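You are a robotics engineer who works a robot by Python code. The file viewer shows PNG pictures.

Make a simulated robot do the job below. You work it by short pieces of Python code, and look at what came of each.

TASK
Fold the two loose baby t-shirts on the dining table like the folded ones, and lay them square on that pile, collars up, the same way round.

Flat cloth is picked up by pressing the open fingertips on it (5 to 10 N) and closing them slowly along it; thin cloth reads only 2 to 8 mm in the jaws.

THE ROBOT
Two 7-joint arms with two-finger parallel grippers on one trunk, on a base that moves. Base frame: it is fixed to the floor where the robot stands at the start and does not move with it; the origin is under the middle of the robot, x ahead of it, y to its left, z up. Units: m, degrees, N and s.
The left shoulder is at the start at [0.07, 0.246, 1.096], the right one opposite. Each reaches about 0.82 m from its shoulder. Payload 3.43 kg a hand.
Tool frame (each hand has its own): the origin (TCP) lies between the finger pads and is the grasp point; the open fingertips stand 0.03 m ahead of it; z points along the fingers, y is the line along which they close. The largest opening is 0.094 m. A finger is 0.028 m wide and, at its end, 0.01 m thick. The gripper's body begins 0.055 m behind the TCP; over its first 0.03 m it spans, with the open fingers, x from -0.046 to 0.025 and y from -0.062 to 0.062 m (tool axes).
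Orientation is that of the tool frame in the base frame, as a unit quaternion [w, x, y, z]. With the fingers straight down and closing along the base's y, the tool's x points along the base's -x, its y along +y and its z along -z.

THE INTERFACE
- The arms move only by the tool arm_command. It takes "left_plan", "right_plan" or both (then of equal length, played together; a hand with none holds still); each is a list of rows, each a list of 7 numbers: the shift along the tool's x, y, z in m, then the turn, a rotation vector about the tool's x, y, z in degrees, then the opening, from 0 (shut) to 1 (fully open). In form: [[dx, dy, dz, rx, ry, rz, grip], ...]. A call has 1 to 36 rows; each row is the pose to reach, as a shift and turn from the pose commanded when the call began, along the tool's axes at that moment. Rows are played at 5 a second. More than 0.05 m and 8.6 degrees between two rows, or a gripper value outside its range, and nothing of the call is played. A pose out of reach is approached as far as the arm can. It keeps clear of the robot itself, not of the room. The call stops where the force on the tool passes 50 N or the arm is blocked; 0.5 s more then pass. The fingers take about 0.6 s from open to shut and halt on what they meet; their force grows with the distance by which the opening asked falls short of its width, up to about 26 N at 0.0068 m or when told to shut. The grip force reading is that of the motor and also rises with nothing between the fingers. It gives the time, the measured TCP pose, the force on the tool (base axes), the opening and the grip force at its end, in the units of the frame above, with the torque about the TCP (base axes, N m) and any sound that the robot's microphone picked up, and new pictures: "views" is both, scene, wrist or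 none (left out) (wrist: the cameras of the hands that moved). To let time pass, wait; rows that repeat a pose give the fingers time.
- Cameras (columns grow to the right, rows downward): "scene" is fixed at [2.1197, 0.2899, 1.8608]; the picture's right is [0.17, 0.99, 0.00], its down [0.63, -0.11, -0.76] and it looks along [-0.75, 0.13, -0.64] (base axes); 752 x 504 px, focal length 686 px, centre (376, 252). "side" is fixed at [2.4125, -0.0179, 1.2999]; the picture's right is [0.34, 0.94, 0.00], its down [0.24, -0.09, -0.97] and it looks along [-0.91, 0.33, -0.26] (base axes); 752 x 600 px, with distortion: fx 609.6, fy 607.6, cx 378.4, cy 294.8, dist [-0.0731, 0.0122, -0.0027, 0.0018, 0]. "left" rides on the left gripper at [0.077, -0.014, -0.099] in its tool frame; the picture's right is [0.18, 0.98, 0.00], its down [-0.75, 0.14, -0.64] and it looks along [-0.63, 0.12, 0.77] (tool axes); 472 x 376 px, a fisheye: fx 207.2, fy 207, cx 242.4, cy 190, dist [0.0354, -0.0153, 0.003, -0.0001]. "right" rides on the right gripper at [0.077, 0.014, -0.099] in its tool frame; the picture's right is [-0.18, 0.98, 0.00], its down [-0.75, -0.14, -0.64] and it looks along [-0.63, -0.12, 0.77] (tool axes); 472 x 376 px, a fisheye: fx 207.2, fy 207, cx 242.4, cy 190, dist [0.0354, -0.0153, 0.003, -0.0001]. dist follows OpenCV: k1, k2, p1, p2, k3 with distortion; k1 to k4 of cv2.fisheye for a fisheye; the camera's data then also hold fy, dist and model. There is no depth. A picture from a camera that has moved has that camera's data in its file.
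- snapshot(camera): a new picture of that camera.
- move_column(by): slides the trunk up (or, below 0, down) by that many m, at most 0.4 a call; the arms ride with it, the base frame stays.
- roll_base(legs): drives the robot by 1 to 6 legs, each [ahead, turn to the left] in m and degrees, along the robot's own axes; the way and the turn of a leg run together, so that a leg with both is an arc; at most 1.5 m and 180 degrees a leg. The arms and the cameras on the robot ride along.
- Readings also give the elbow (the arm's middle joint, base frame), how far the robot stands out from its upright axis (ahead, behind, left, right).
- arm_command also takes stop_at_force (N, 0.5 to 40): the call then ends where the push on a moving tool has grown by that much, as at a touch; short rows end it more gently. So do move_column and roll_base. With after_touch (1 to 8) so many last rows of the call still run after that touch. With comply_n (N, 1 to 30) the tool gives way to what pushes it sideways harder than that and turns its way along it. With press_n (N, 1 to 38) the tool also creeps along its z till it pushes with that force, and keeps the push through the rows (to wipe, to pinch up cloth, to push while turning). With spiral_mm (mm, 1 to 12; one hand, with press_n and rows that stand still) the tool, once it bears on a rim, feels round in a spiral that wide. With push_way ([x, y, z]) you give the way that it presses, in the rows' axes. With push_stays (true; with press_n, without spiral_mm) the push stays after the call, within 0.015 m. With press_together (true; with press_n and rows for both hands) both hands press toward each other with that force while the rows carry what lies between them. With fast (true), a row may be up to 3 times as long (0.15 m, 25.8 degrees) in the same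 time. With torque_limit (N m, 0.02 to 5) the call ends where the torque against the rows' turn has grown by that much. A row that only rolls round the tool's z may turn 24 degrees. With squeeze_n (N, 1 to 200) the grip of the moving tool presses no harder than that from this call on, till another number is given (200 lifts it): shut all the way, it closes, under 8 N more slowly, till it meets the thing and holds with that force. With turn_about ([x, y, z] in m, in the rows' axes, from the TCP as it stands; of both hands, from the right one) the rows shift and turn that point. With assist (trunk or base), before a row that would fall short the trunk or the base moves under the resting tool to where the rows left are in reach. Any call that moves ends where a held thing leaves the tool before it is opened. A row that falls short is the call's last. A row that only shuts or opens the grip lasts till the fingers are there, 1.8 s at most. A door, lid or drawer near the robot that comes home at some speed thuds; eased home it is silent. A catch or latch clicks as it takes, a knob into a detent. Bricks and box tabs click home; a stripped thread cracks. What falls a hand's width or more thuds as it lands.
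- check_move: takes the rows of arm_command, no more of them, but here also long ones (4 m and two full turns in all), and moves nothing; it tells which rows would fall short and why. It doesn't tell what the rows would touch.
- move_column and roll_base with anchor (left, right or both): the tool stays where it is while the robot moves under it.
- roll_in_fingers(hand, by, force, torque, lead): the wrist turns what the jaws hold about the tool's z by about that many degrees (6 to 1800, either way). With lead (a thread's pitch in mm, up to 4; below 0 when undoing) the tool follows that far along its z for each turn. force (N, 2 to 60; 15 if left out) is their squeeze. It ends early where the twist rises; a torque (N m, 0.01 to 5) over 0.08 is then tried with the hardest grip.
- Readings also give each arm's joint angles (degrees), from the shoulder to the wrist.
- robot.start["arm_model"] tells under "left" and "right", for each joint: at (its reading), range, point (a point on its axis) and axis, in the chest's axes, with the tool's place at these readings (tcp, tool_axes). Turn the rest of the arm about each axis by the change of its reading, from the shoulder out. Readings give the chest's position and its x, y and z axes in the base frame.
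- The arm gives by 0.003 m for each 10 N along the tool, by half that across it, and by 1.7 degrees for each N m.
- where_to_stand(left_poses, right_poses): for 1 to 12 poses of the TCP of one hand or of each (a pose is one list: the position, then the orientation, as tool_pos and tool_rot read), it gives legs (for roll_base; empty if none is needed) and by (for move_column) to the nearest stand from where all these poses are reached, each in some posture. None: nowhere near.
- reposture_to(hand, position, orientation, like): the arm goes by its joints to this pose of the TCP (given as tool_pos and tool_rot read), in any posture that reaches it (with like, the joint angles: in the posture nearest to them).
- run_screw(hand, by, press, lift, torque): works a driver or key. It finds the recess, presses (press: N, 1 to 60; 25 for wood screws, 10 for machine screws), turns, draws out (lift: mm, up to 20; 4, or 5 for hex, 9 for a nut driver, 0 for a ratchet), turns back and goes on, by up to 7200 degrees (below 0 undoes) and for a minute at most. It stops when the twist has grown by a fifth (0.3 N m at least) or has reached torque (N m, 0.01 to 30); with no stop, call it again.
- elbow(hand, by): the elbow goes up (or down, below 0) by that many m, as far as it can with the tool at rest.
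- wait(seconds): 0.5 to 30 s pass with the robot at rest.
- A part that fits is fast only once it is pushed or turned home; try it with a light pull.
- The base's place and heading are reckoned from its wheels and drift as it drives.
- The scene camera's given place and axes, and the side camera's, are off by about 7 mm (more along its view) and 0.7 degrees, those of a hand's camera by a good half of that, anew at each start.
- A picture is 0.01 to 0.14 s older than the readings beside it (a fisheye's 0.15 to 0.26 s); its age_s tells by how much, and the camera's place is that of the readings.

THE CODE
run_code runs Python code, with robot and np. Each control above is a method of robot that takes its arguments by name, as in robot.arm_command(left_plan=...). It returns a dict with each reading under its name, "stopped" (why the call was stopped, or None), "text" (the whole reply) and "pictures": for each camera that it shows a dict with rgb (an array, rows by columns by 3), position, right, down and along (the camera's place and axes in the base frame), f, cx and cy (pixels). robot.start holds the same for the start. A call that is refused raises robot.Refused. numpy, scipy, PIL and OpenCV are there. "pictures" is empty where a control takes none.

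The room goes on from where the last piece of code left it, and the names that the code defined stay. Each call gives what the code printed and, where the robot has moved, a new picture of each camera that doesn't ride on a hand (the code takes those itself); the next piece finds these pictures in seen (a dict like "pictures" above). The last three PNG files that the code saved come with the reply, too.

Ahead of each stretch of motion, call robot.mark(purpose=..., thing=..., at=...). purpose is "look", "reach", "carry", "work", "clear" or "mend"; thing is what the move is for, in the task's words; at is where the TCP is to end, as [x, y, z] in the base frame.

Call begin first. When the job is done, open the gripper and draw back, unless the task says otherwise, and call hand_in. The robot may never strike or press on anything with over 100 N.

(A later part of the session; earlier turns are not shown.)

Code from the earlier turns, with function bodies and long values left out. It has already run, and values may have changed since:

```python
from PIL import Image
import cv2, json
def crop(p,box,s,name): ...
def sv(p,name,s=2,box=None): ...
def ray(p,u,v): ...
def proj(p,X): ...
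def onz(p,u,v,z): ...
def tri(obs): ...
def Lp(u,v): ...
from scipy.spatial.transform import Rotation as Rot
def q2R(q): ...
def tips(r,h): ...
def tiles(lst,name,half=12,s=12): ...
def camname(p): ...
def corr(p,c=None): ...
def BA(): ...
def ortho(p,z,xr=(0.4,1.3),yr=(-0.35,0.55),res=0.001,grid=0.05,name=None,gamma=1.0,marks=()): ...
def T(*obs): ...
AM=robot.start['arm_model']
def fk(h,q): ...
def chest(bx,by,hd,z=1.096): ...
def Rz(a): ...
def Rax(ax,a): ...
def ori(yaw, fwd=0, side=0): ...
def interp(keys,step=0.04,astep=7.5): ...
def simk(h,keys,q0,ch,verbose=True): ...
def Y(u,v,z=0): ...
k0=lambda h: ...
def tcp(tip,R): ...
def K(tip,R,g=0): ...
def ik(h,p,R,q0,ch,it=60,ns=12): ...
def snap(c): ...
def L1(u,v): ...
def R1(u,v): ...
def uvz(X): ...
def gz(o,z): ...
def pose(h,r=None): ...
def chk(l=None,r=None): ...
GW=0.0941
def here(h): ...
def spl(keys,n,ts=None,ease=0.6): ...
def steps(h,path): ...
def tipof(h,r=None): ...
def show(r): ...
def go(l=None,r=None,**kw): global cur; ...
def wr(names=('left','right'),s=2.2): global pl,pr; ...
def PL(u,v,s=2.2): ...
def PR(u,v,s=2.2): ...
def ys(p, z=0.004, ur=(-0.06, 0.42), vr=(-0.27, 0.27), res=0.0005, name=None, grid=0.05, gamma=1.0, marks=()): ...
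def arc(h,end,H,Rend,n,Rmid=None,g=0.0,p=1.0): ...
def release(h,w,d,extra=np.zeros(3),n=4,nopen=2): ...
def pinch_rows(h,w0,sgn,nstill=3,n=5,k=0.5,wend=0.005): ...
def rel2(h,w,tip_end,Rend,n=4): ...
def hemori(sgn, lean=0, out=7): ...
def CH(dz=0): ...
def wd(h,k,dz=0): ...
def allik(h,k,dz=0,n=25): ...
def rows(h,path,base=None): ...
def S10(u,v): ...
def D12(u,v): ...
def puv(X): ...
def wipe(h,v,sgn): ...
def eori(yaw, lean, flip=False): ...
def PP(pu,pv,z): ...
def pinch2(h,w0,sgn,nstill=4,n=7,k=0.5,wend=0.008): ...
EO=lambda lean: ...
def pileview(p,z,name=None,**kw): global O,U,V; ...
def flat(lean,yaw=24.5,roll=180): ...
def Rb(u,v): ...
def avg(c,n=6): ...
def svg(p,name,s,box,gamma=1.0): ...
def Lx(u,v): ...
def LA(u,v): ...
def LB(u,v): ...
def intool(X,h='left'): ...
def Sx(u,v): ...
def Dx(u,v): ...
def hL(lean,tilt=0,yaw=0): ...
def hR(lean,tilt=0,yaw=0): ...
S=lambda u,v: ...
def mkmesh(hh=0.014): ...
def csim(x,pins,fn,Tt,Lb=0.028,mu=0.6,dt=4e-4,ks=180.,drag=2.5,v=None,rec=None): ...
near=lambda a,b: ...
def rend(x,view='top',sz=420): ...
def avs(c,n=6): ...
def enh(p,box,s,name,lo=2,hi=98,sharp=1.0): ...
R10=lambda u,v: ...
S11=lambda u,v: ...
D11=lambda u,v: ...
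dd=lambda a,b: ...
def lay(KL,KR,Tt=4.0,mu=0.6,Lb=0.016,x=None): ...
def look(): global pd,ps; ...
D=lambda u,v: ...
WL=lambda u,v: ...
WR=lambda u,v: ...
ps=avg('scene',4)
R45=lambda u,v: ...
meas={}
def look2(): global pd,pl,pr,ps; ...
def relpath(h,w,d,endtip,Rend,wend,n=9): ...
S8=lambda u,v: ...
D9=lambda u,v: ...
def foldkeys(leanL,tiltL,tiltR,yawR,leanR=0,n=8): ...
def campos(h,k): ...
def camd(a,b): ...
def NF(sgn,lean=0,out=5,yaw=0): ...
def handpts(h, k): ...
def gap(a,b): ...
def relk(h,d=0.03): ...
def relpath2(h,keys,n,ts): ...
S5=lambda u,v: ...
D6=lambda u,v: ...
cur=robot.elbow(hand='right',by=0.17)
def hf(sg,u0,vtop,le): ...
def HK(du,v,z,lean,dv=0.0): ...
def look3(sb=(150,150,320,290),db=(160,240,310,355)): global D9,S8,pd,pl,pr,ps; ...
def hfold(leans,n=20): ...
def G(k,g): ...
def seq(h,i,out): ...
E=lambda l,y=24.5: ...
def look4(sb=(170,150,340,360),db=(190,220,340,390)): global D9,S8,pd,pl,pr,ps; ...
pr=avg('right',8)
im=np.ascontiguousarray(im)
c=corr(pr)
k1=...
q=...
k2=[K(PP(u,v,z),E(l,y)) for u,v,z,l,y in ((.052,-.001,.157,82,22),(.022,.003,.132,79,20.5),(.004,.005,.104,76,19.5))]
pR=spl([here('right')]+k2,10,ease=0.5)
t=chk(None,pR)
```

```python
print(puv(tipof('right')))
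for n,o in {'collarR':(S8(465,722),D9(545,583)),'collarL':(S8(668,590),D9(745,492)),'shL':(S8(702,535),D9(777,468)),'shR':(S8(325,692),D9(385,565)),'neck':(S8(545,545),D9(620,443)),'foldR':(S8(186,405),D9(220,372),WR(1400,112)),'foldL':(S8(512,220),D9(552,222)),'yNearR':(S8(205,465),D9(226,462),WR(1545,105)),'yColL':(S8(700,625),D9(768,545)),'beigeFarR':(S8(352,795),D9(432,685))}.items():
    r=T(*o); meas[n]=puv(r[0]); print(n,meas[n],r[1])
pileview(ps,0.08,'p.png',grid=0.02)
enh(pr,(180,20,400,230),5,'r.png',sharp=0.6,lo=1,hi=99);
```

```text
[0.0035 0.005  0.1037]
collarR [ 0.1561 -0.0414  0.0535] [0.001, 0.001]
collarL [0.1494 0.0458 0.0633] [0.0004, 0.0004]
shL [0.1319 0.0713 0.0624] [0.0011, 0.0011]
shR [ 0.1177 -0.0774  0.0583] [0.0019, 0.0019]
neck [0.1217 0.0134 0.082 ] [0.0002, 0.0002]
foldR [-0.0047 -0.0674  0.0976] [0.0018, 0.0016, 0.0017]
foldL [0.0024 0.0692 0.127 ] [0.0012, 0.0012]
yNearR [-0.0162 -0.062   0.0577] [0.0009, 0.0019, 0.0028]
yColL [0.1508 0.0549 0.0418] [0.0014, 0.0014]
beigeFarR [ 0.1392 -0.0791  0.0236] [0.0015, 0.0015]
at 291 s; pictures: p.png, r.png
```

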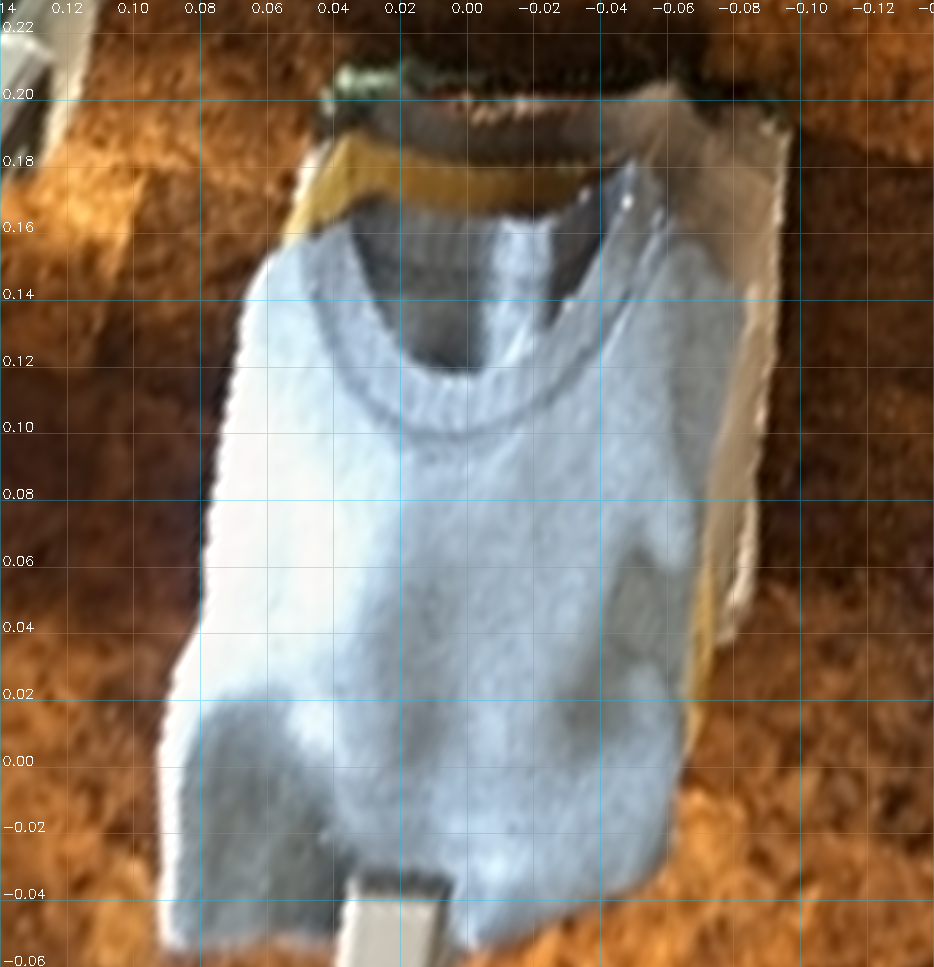

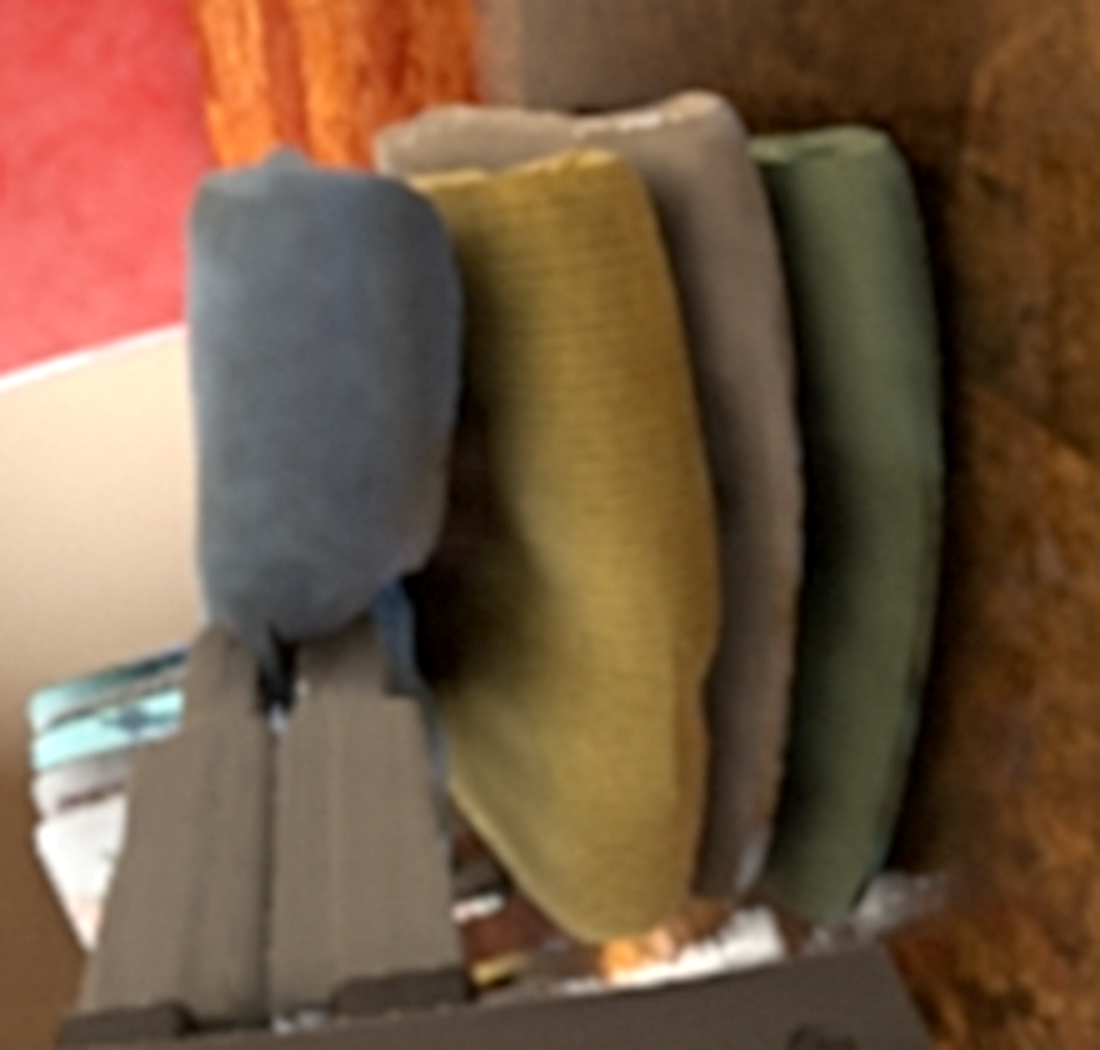

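```python
print(puv(tipof('right')))
look4((170,210,340,360),(190,270,340,390))
```

```text
[0.0035 0.005  0.1037]
at 291 s; pictures: s.png, d.png, w.png
```

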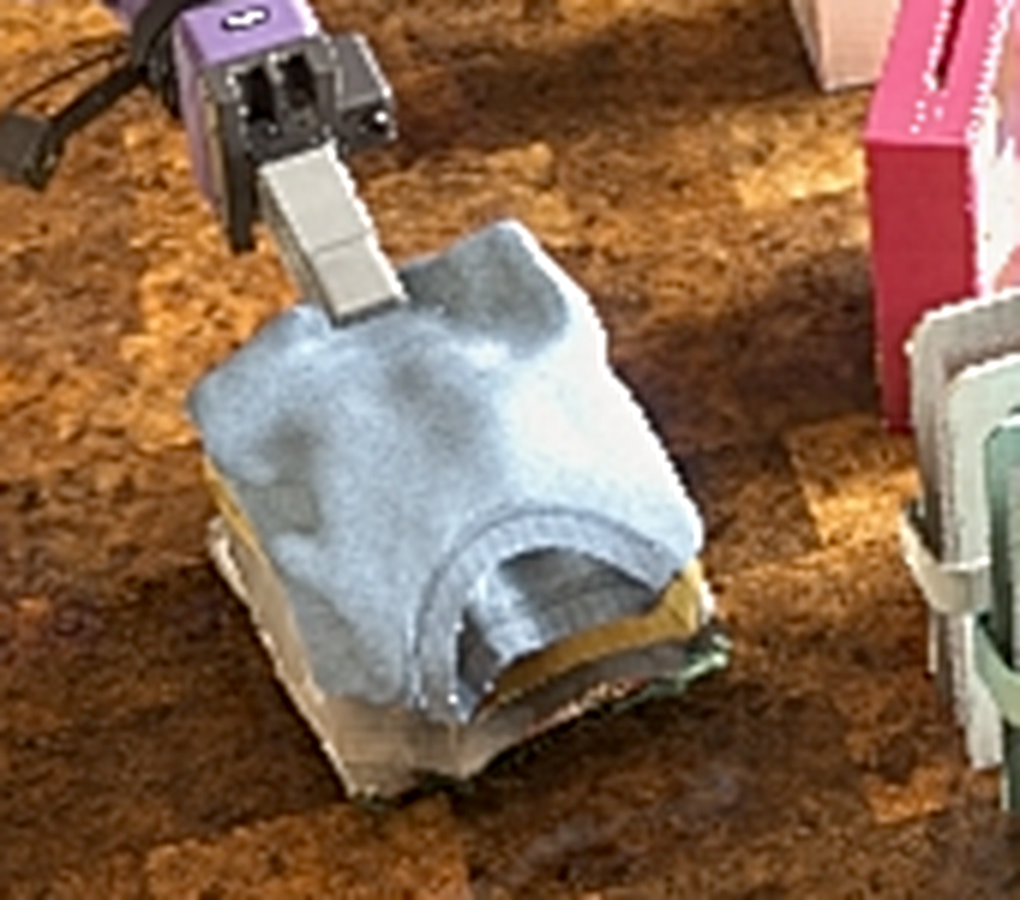

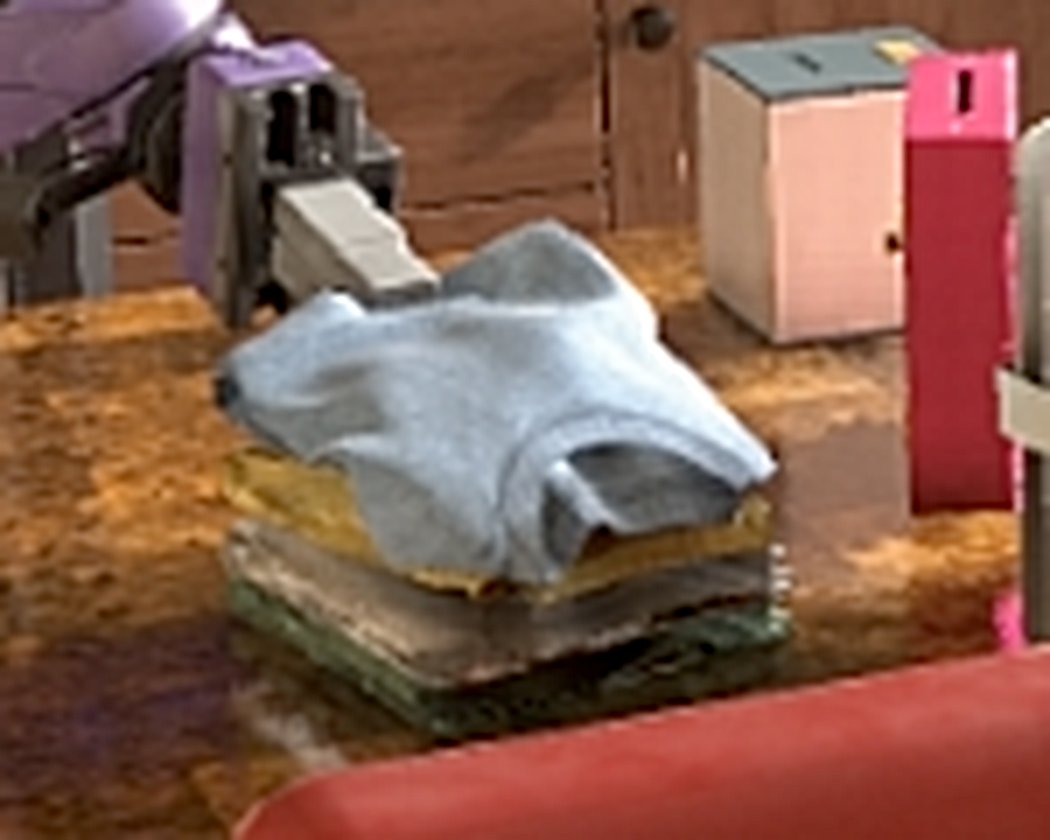

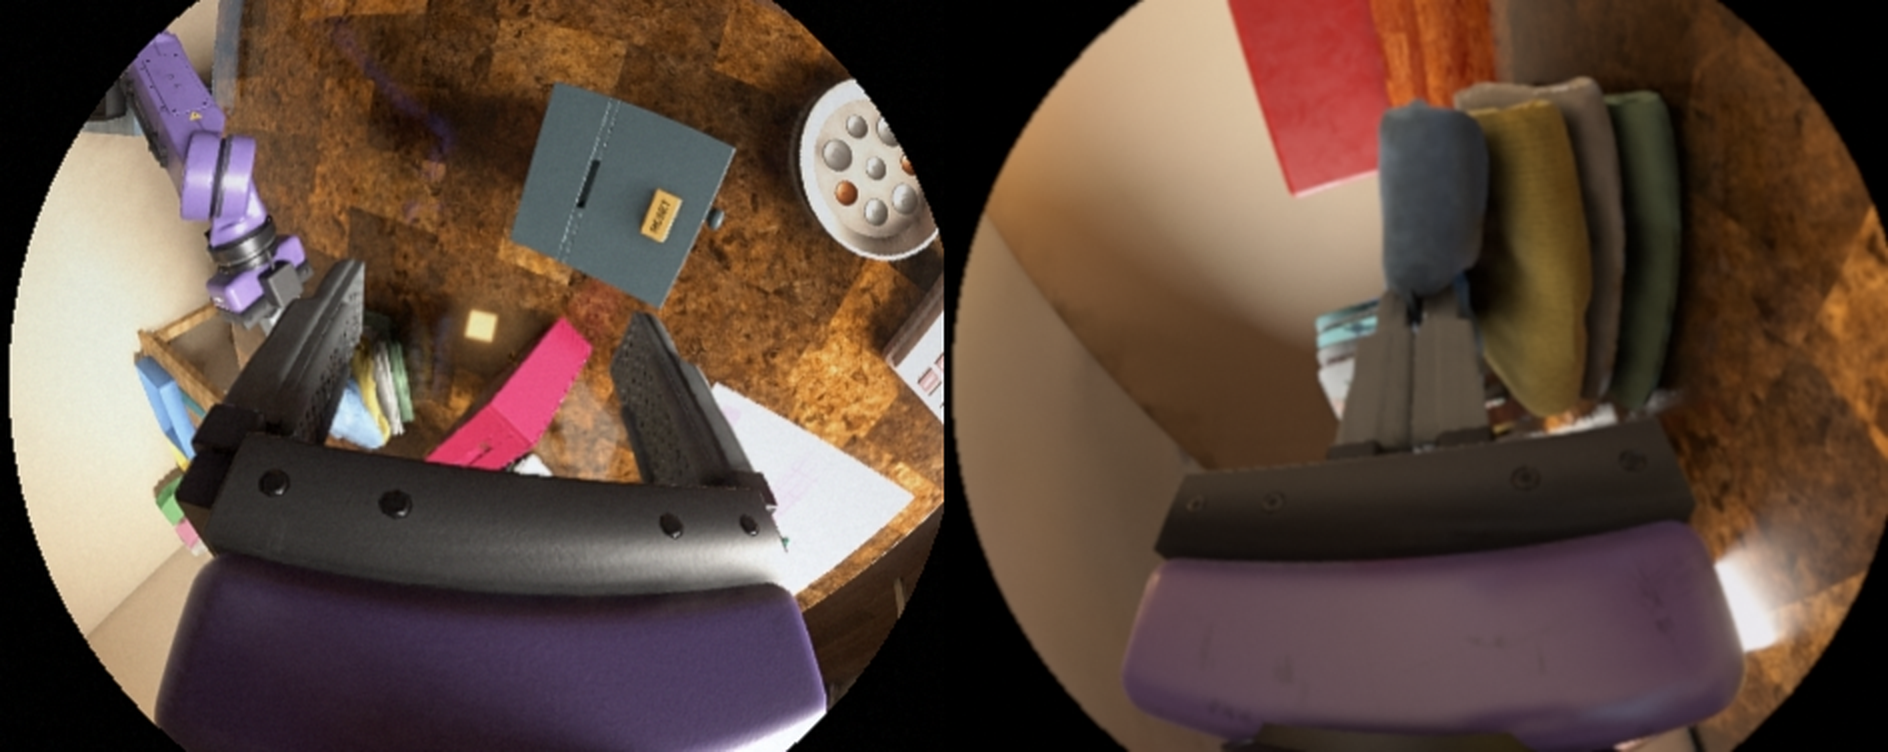

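```python
g=0.020/GW
R0=E(76,19.5)
k1=K(PP(0.007,0.005,0.098),R0,0)
path=[K(PP(0.0055,0.005,0.1005),R0,0),k1,(k1[0],R0,g*0.6),(k1[0],R0,g),(k1[0],R0,g)]
kend=K(PP(-0.042,0.0,0.106),E(76,20),g)
path+=spl([(k1[0],R0,g),kend],5,ease=0.6)
print(steps('right',path))
t=chk(r=path)
if 'every row' in t:
    robot.mark(purpose='clear',thing='blue baby t-shirt on the pile',at=[float(x) for x in kend[0]])
    go(r=path)
    print(puv(tipof('right')))
    look4((170,210,340,360),(190,270,340,390))
```

```text
(np.float64(0.016), np.float64(0.4))
every row is in reach
t 294.0 stopped None
  left tip [0.6608 0.4091 0.9848] uvz [0.1903 0.3697 0.2253] F [0.2, 0.7, -0.2] w 0.0938 gf 0.1 q [137, 86, 42, 113, -35, -92, 47] elb [0.317, 0.572, 1.194]
  right tip [0.8822 0.1552 0.866 ] uvz [0.3751 0.0881 0.1065] F [2.0, -1.2, -0.2] w 0.0196 gf 0.0 q [22, 13, 122, 93, -58, 59, 146] elb [0.541, -0.222, 0.921]
   ["right joints allow a turn about the tool's z of: [40.0, -360.0]"]
[-0.0418 -0.0005  0.1065]
at 294 s; pictures: scene, side, s.png, d.png, w.png
```

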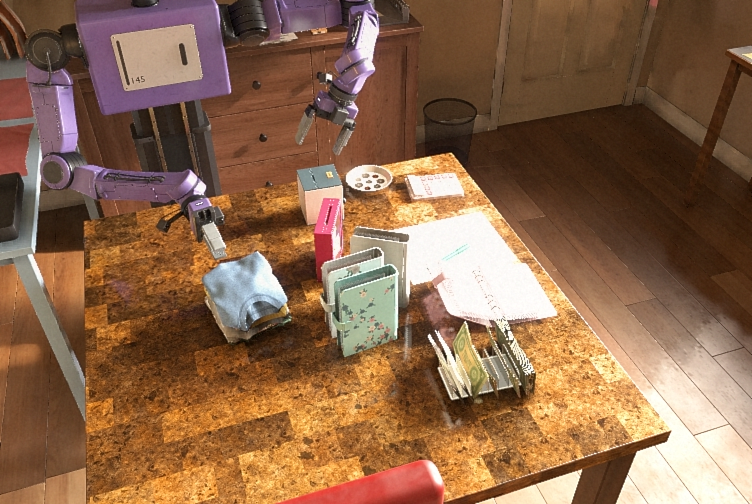

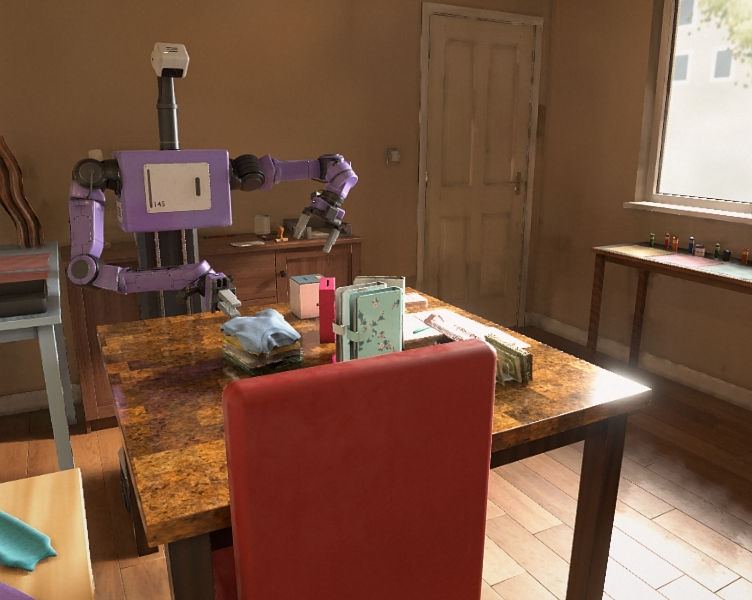

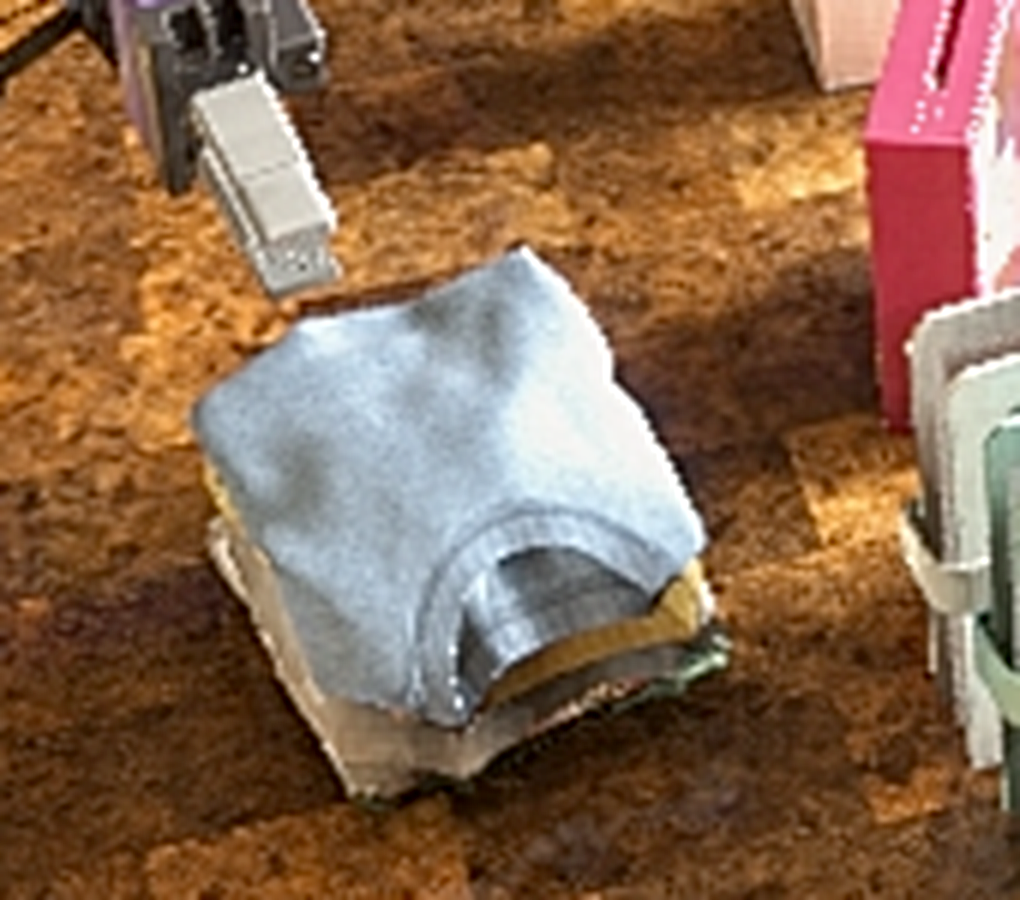

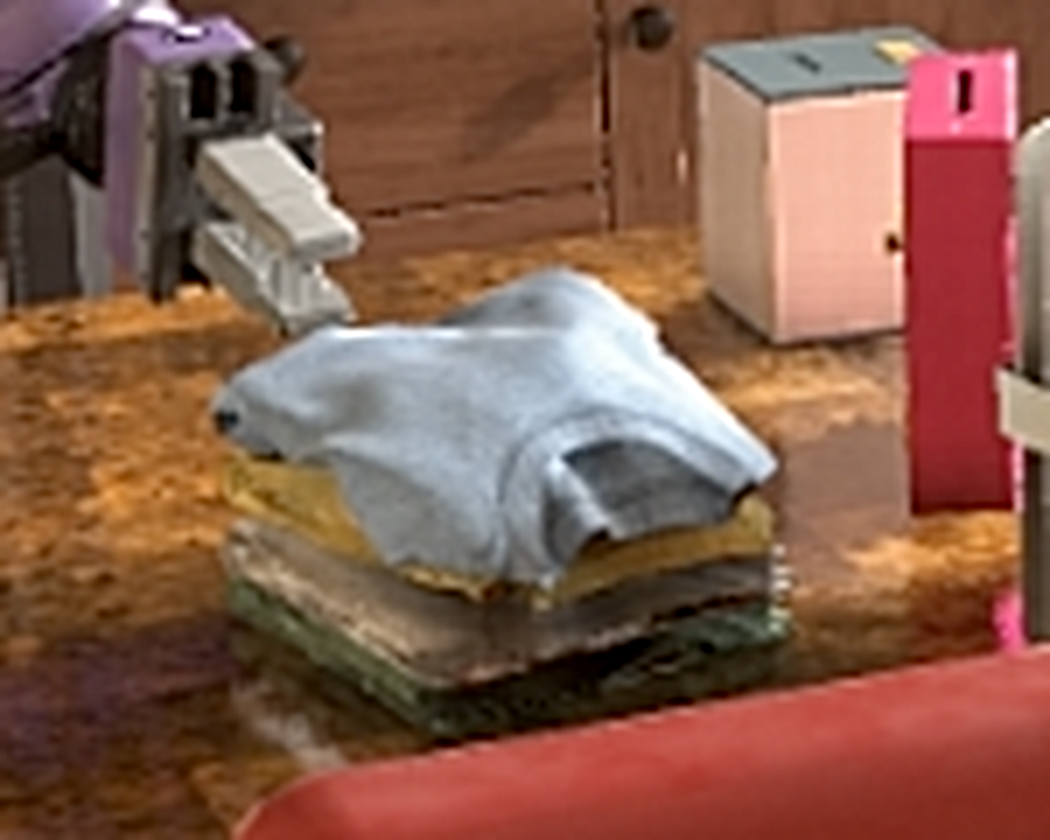

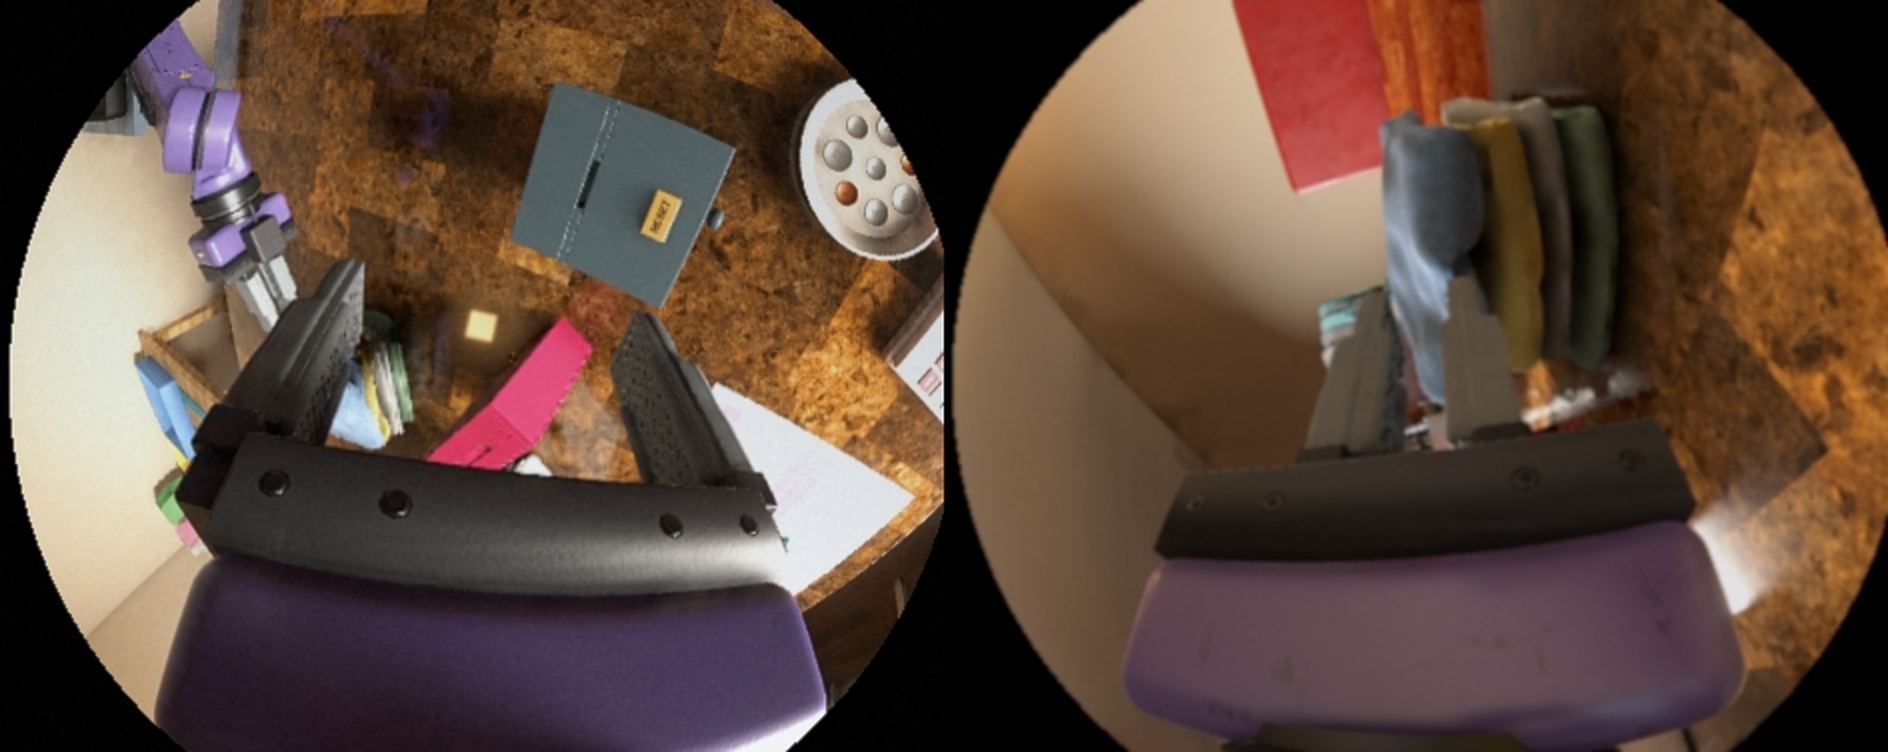

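```python
pts={'foldL':((522,247),(555,270)),'foldR':((192,415),(213,405)),'collarR':((452,725),(540,583)),'collarL':((668,598),(742,492)),'shL':((707,548),(777,468)),'neck':((520,546),(612,438)),'shR':((325,695),(400,560)),'bumpR':((305,323),(320,330))}
for k,(a,b) in pts.items():
    r=T(S8(*a),D9(*b))
    try: print(k,puv(r))
    except Exception: print(k,r)
print(cur['text'])
```

```text
foldL (array([0.88421964, 0.23873111, 0.86541486]), [0.0012, 0.0012])
foldR (array([0.92455746, 0.10906645, 0.83775646]), [0.0002, 0.0002])
collarR (array([1.0823981 , 0.19672394, 0.81490694]), [0.0002, 0.0002])
collarL (array([1.04197627, 0.27540729, 0.82428402]), [0.0014, 0.0014])
shL (array([1.01890831, 0.29224245, 0.82405968]), [0.0006, 0.0006])
neck (array([1.0312638 , 0.22943761, 0.84678386]), [0.0027, 0.0027])
shR (array([1.0664428 , 0.15373647, 0.82244739]), [0.0, 0.0])
bumpR (array([0.89687303, 0.15238728, 0.85318329]), [0.0014, 0.0014])
clock: 294.0
left_tool_pos: [0.659, 0.423, 1.0113]
left_tool_rot: [0.015, -0.066, 0.968, -0.24]
left_contact_force: [0.2, 0.7, -0.2]
left_ft_torque: [-0.13, 0.07, -0.01]
left_grip_width: 0.0938
left_grasp_force: 0.1
left_joint angles: [136.9, 86.4, 41.5, 113.1, -34.6, -92.2, 47.2]
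left_elbow: [0.317, 0.572, 1.194]
right_tool_pos: [0.8548, 0.1453, 0.8733]
right_tool_rot: [-0.504, 0.644, -0.454, 0.353]
right_contact_force: [2.0, -1.2, -0.2]
right_ft_torque: [0.06, 0.03, 0.21]
right_grip_width: 0.0196
right_grasp_force: 0.0
right_joint angles: [22.3, 13.0, 121.8, 93.3, -58.0, 59.2, 146.4]
right_elbow: [0.541, -0.222, 0.921]
right joints allow a turn about the tool's z of: [40.0, -360.0]
trunk travel left (down, up): [-0.761, 0.079]
robot x, y, heading: [0.3033, 0.0245, 9.8]
stands out: [0.6, 0.27, 0.6, 0.36]
chest position: [0.3001, 0.0264, 1.1812]
chest axes: [[0.9847, 0.174, -0.0001], [-0.174, 0.9847, -0.0001], [0.0001, 0.0001, 1.0]]
at 294 s; pictures: none, as the robot has not moved
```

```python
for k,(a,b) in pts.items():
    r=T(S8(*a),D9(*b)); print(k,puv(r[0]))
qR=np.array(cur['right_joint angles'])
print(np.array(AM['right']['range']))
def follow(h,path,q0):
    q=np.array(q0,float); out=[]
    for p,R,g in path:
        q,e,P=ik(h,p,R,q,CH(),ns=3); out.append((q.copy(),e,P[3]))
    return out
gO=0.084/GW
for name,Rp in [('flat78',flat(78)),('flat68',flat(68)),('flat60',flat(60))]:
    keys=[here('right'),K(PP(-0.03,0.0,0.16),Rot.from_matrix([pose('right')[1],Rp]).mean().as_matrix(),0.5),K(PP(0.045,0,0.14),Rp,gO)]
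    path=spl(keys,16)
    o=follow('right',path,qR)
    print(name,steps('right',path)); 
    for q,e,el in o[3::4]: print('  ',np.round(q),round(e,4),np.round(el,3))
    chk(r=path)
print(np.round(flat(78),2)); print(np.round(pose('right')[1],2))
```

```text
foldL [-0.0053  0.0747  0.1059]
foldR [-0.0224 -0.0601  0.0783]
collarR [ 0.1576 -0.0458  0.0554]
collarL [0.1535 0.0426 0.0648]
shL [0.1395 0.0675 0.0646]
neck [0.1247 0.0052 0.0873]
shR [ 0.1253 -0.0783  0.0629]
bumpR [-0.0296 -0.0092  0.0937]
[[ -66.  170.]
 [ -23.  147.]
 [-147.  147.]
 [   2.  144.]
 [-164.  164.]
 [-164.  164.]
 [-172.  172.]]
flat78 (np.float64(0.013), np.float64(9.0))
   [ 32.  18. 112.  97. -54.  67. 135.] 0.0 [ 0.582 -0.238  0.948]
   [ 46.  22. 101.  98. -48.  72. 110.] 0.0 [ 0.628 -0.248  0.991]
   [ 58.  19.  91.  88. -41.  66.  90.] 0.0 [ 0.659 -0.227  1.03 ]
   [ 62.  15.  86.  78. -38.  60.  84.] 0.0 [ 0.669 -0.203  1.046]
every row is in reach
flat68 (np.float64(0.013), np.float64(9.1))
   [ 33.  19. 112.  97. -51.  67. 134.] 0.0 [ 0.585 -0.242  0.95 ]
   [ 49.  23. 101. 100. -38.  71. 106.] 0.0 [ 0.636 -0.254  1.003]
   [ 62.  20.  91.  90. -25.  66.  83.] 0.0 [ 0.67  -0.229  1.051]
   [ 67.  15.  86.  80. -19.  60.  73.] 0.0 [ 0.68  -0.203  1.069]
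every row is in reach
flat60 (np.float64(0.013), np.float64(9.2))
   [ 34.  19. 112.  98. -48.  66. 133.] 0.0 [ 0.587 -0.244  0.952]
   [ 51.  24. 101. 101. -30.  71. 103.] 0.0 [ 0.643 -0.258  1.013]
   [ 66.  20.  91.  90. -12.  66.  77.] 0.0 [ 0.678 -0.228  1.067]
   [71. 14. 86. 79. -4. 61. 65.] 0.0 [ 0.687 -0.198  1.087]
every row is in reach
[[ 0.19  0.41  0.89]
 [ 0.09 -0.91  0.41]
 [ 0.98  0.   -0.21]]
[[ 0.34 -0.23  0.91]
 [-0.94 -0.08  0.33]
 [-0.   -0.97 -0.24]]
at 294 s; pictures: scene, side
```

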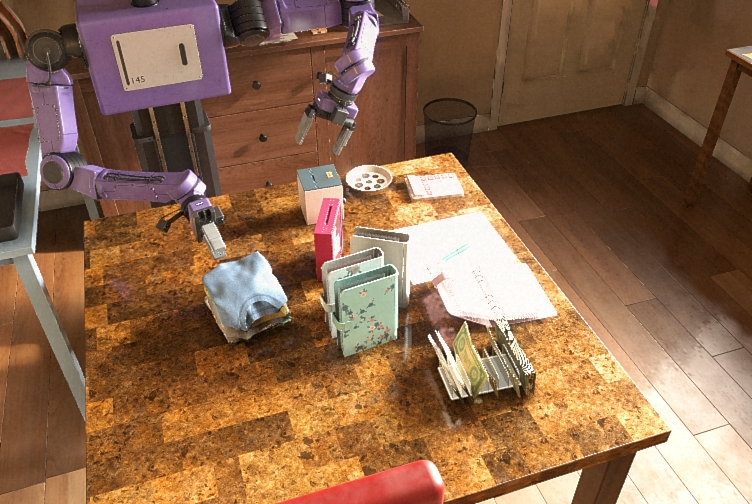

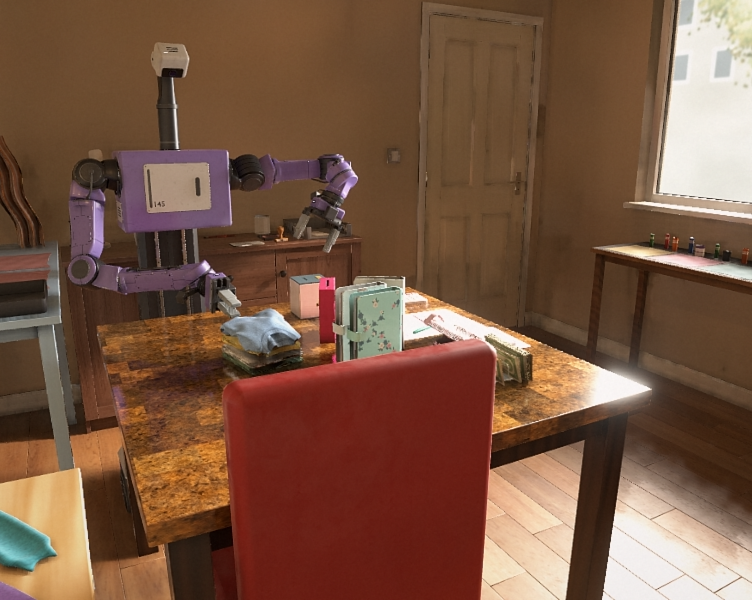

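```python
gO=0.090/GW
Rp=flat(78)
keys=[here('right'),K(PP(-0.032,0.0,0.158),Rot.from_matrix([pose('right')[1],Rp]).mean().as_matrix(),0.45),K(PP(0.048,0.004,0.132),Rp,gO)]
path=spl(keys,16,ts=[0,1,2],ease=0.35)
print(steps('right',path))
t=chk(r=path)
if 'every row' in t:
    robot.mark(purpose='reach',thing='blue baby t-shirt on the pile',at=[float(x) for x in path[-1][0]])
    go(r=path)
    print(puv(tipof('right')))
    look4((170,210,340,360),(190,270,340,390))
```

```text
(np.float64(0.013), np.float64(7.7))
every row is in reach
t 297.8 stopped None
  left tip [0.6608 0.4091 0.9849] uvz [0.1903 0.3697 0.2254] F [0.4, 0.5, 0.0] w 0.0938 gf 0.1 q [137, 86, 41, 113, -35, -92, 47] elb [0.317, 0.572, 1.194]
  right tip [0.9613 0.1967 0.8918] uvz [0.4591 0.1185 0.1323] F [1.5, -1.2, -0.1] w 0.0896 gf 0.0 q [50, 12, 102, 76, -43, 54, 74] elb [0.639, -0.198, 1.001]
   ["right joints allow a turn about the tool's z of: [130.0, -280.0]"]
[0.0474 0.0045 0.1323]
at 298 s; pictures: scene, side, s.png, d.png, w.png
```

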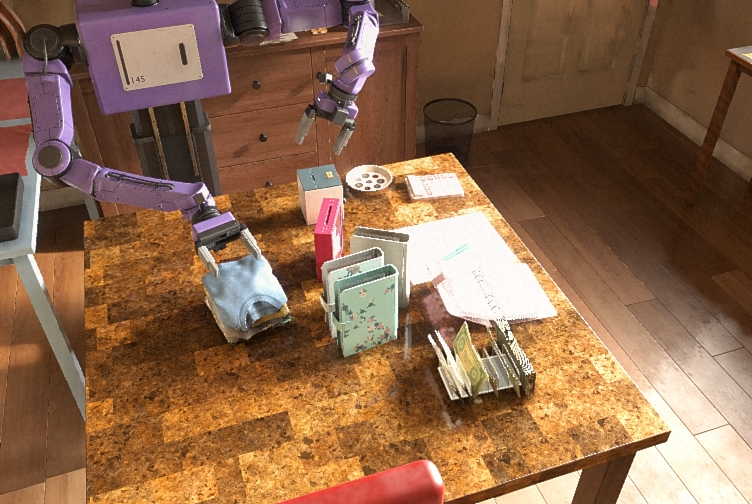

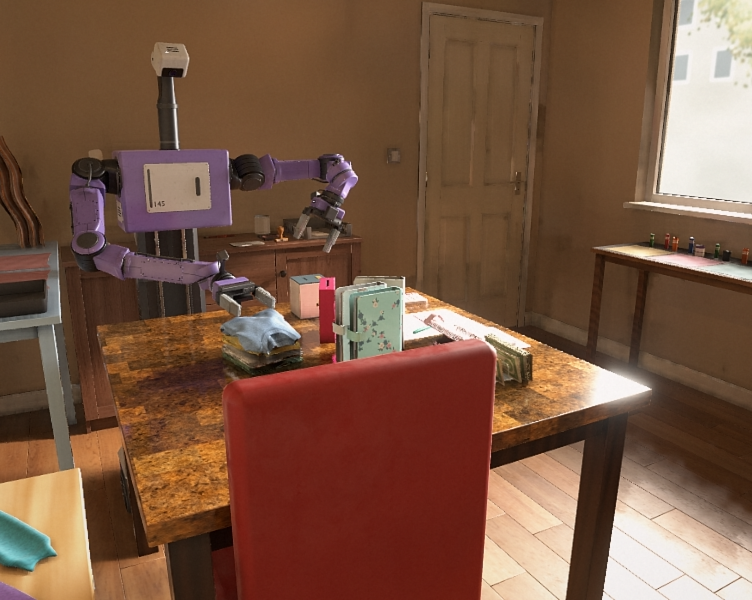

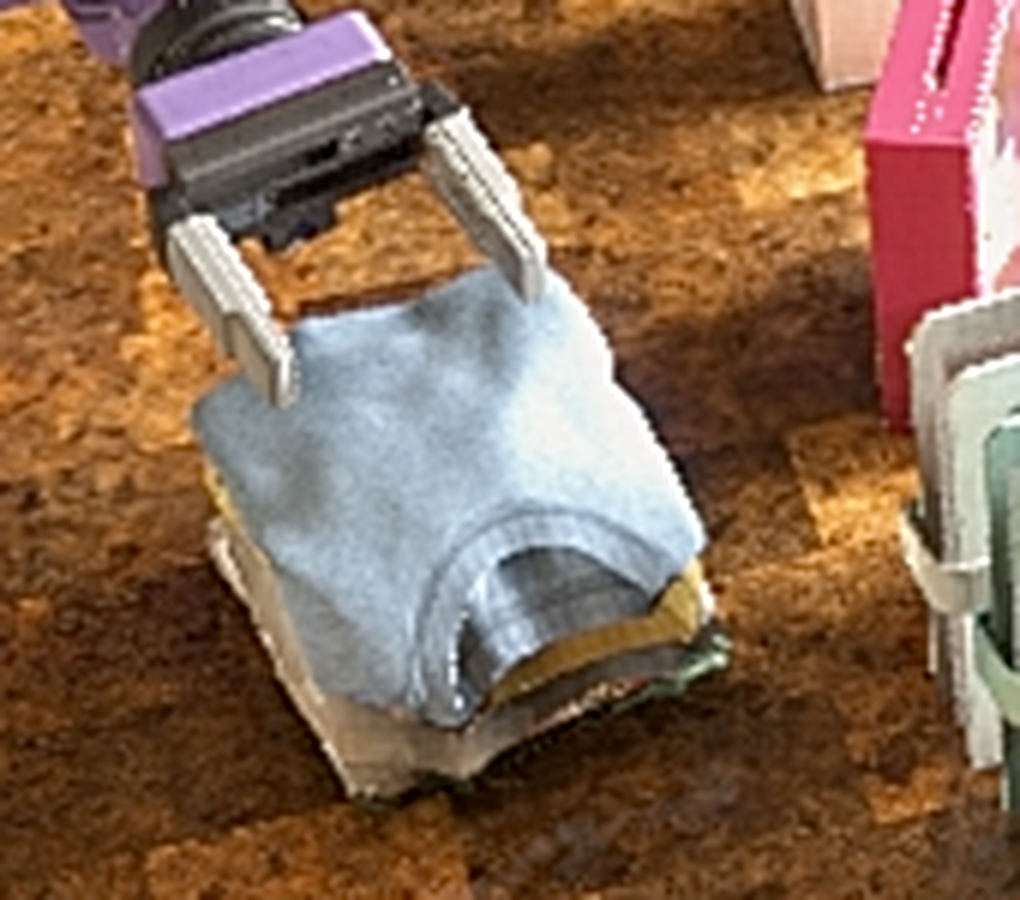

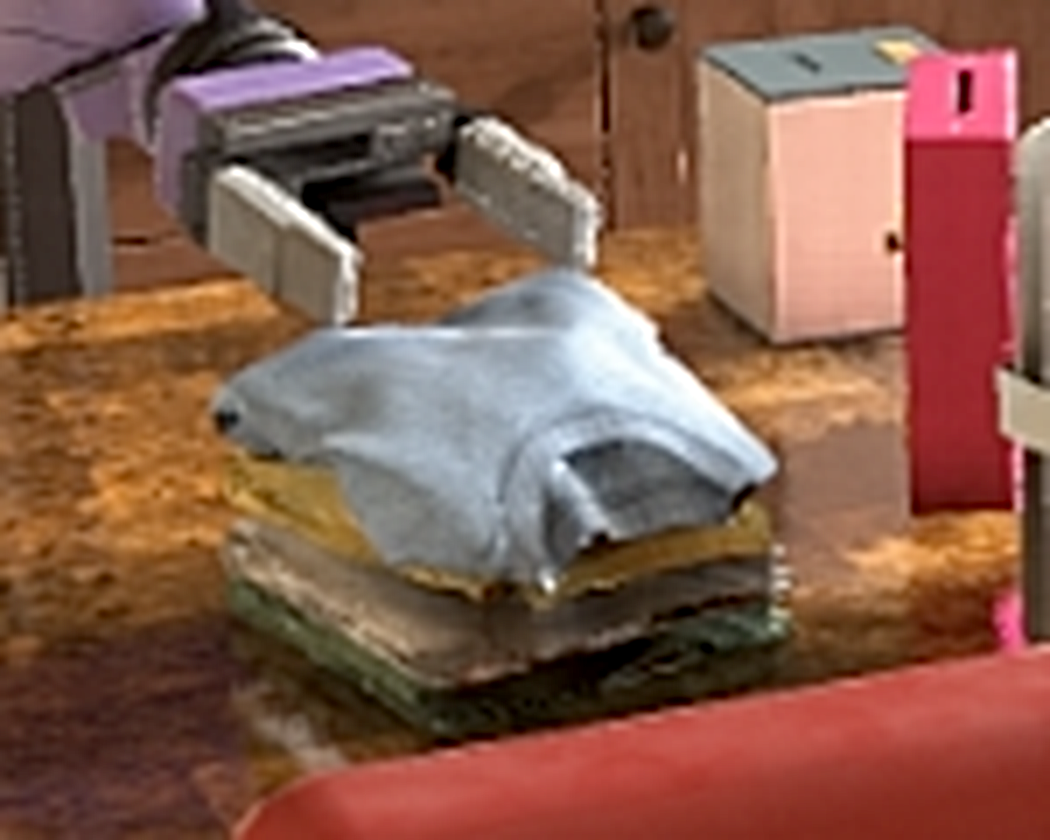

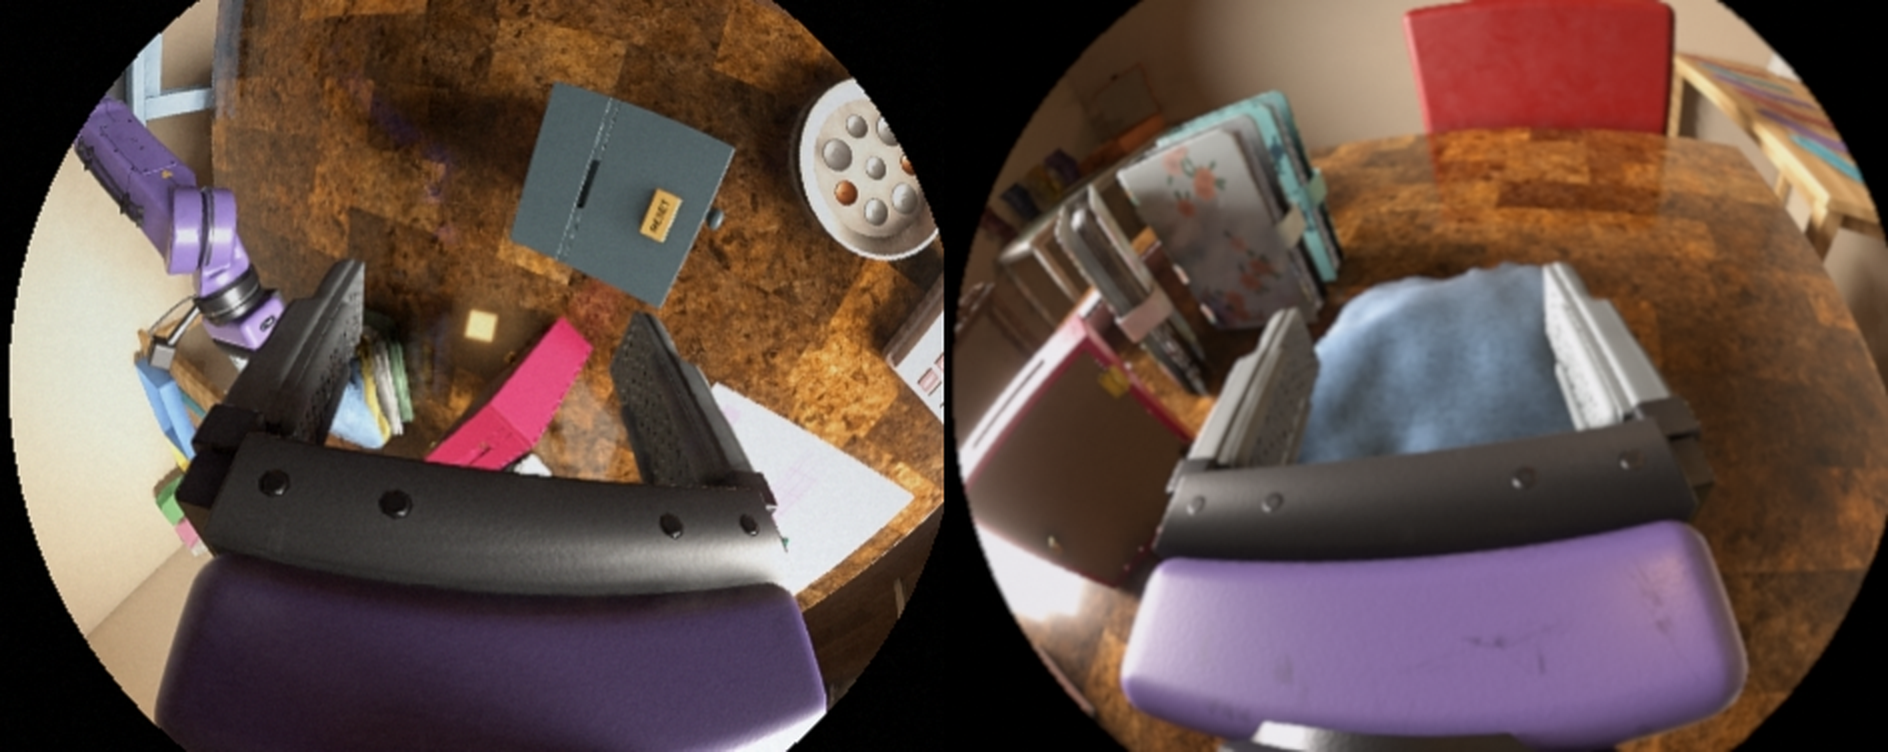

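```python
path=[K(PP(0.048,0.004,z),Rp,gO) for z in np.linspace(0.132,0.062,15)[1:]]
t=chk(r=path)
if 'every row' in t:
    robot.mark(purpose='work',thing='blue baby t-shirt: pat it flat on the pile',at=[float(x) for x in K(PP(0.048,0.004,0.075),Rp)[0]])
    go(r=path,stop_at_force=4)
    print(puv(tipof('right')))
    look4((170,210,340,360),(190,270,340,390))
```

```text
every row is in reach
t 300.9 stopped stopped in row 13 (right hand): the force on the tool changed by as much as was asked; the commanded pose now lies on the row's line, as far along as the tool got
  left tip [0.6607 0.4092 0.9847] uvz [0.1902 0.3698 0.2252] F [0.1, 0.4, 0.0] w 0.0938 gf 0.0 q [137, 86, 41, 113, -35, -92, 47] elb [0.317, 0.572, 1.194]
  right tip [0.9623 0.1978 0.8392] uvz [0.4603 0.1195 0.0797] F [1.6, -0.8, 2.2] w 0.0896 gf 0.1 q [47, 8, 100, 65, -52, 49, 87] elb [0.627, -0.18, 0.988]
   ["right joints allow a turn about the tool's z of: [110.0, -310.0]", "stopped in row 13 (right hand): the force on the tool changed by as much as was asked; the commanded pose now lies on the row's line, as far along as the tool got"]
[0.0488 0.005  0.0797]
at 301 s; pictures: scene, side, s.png, d.png, w.png
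```

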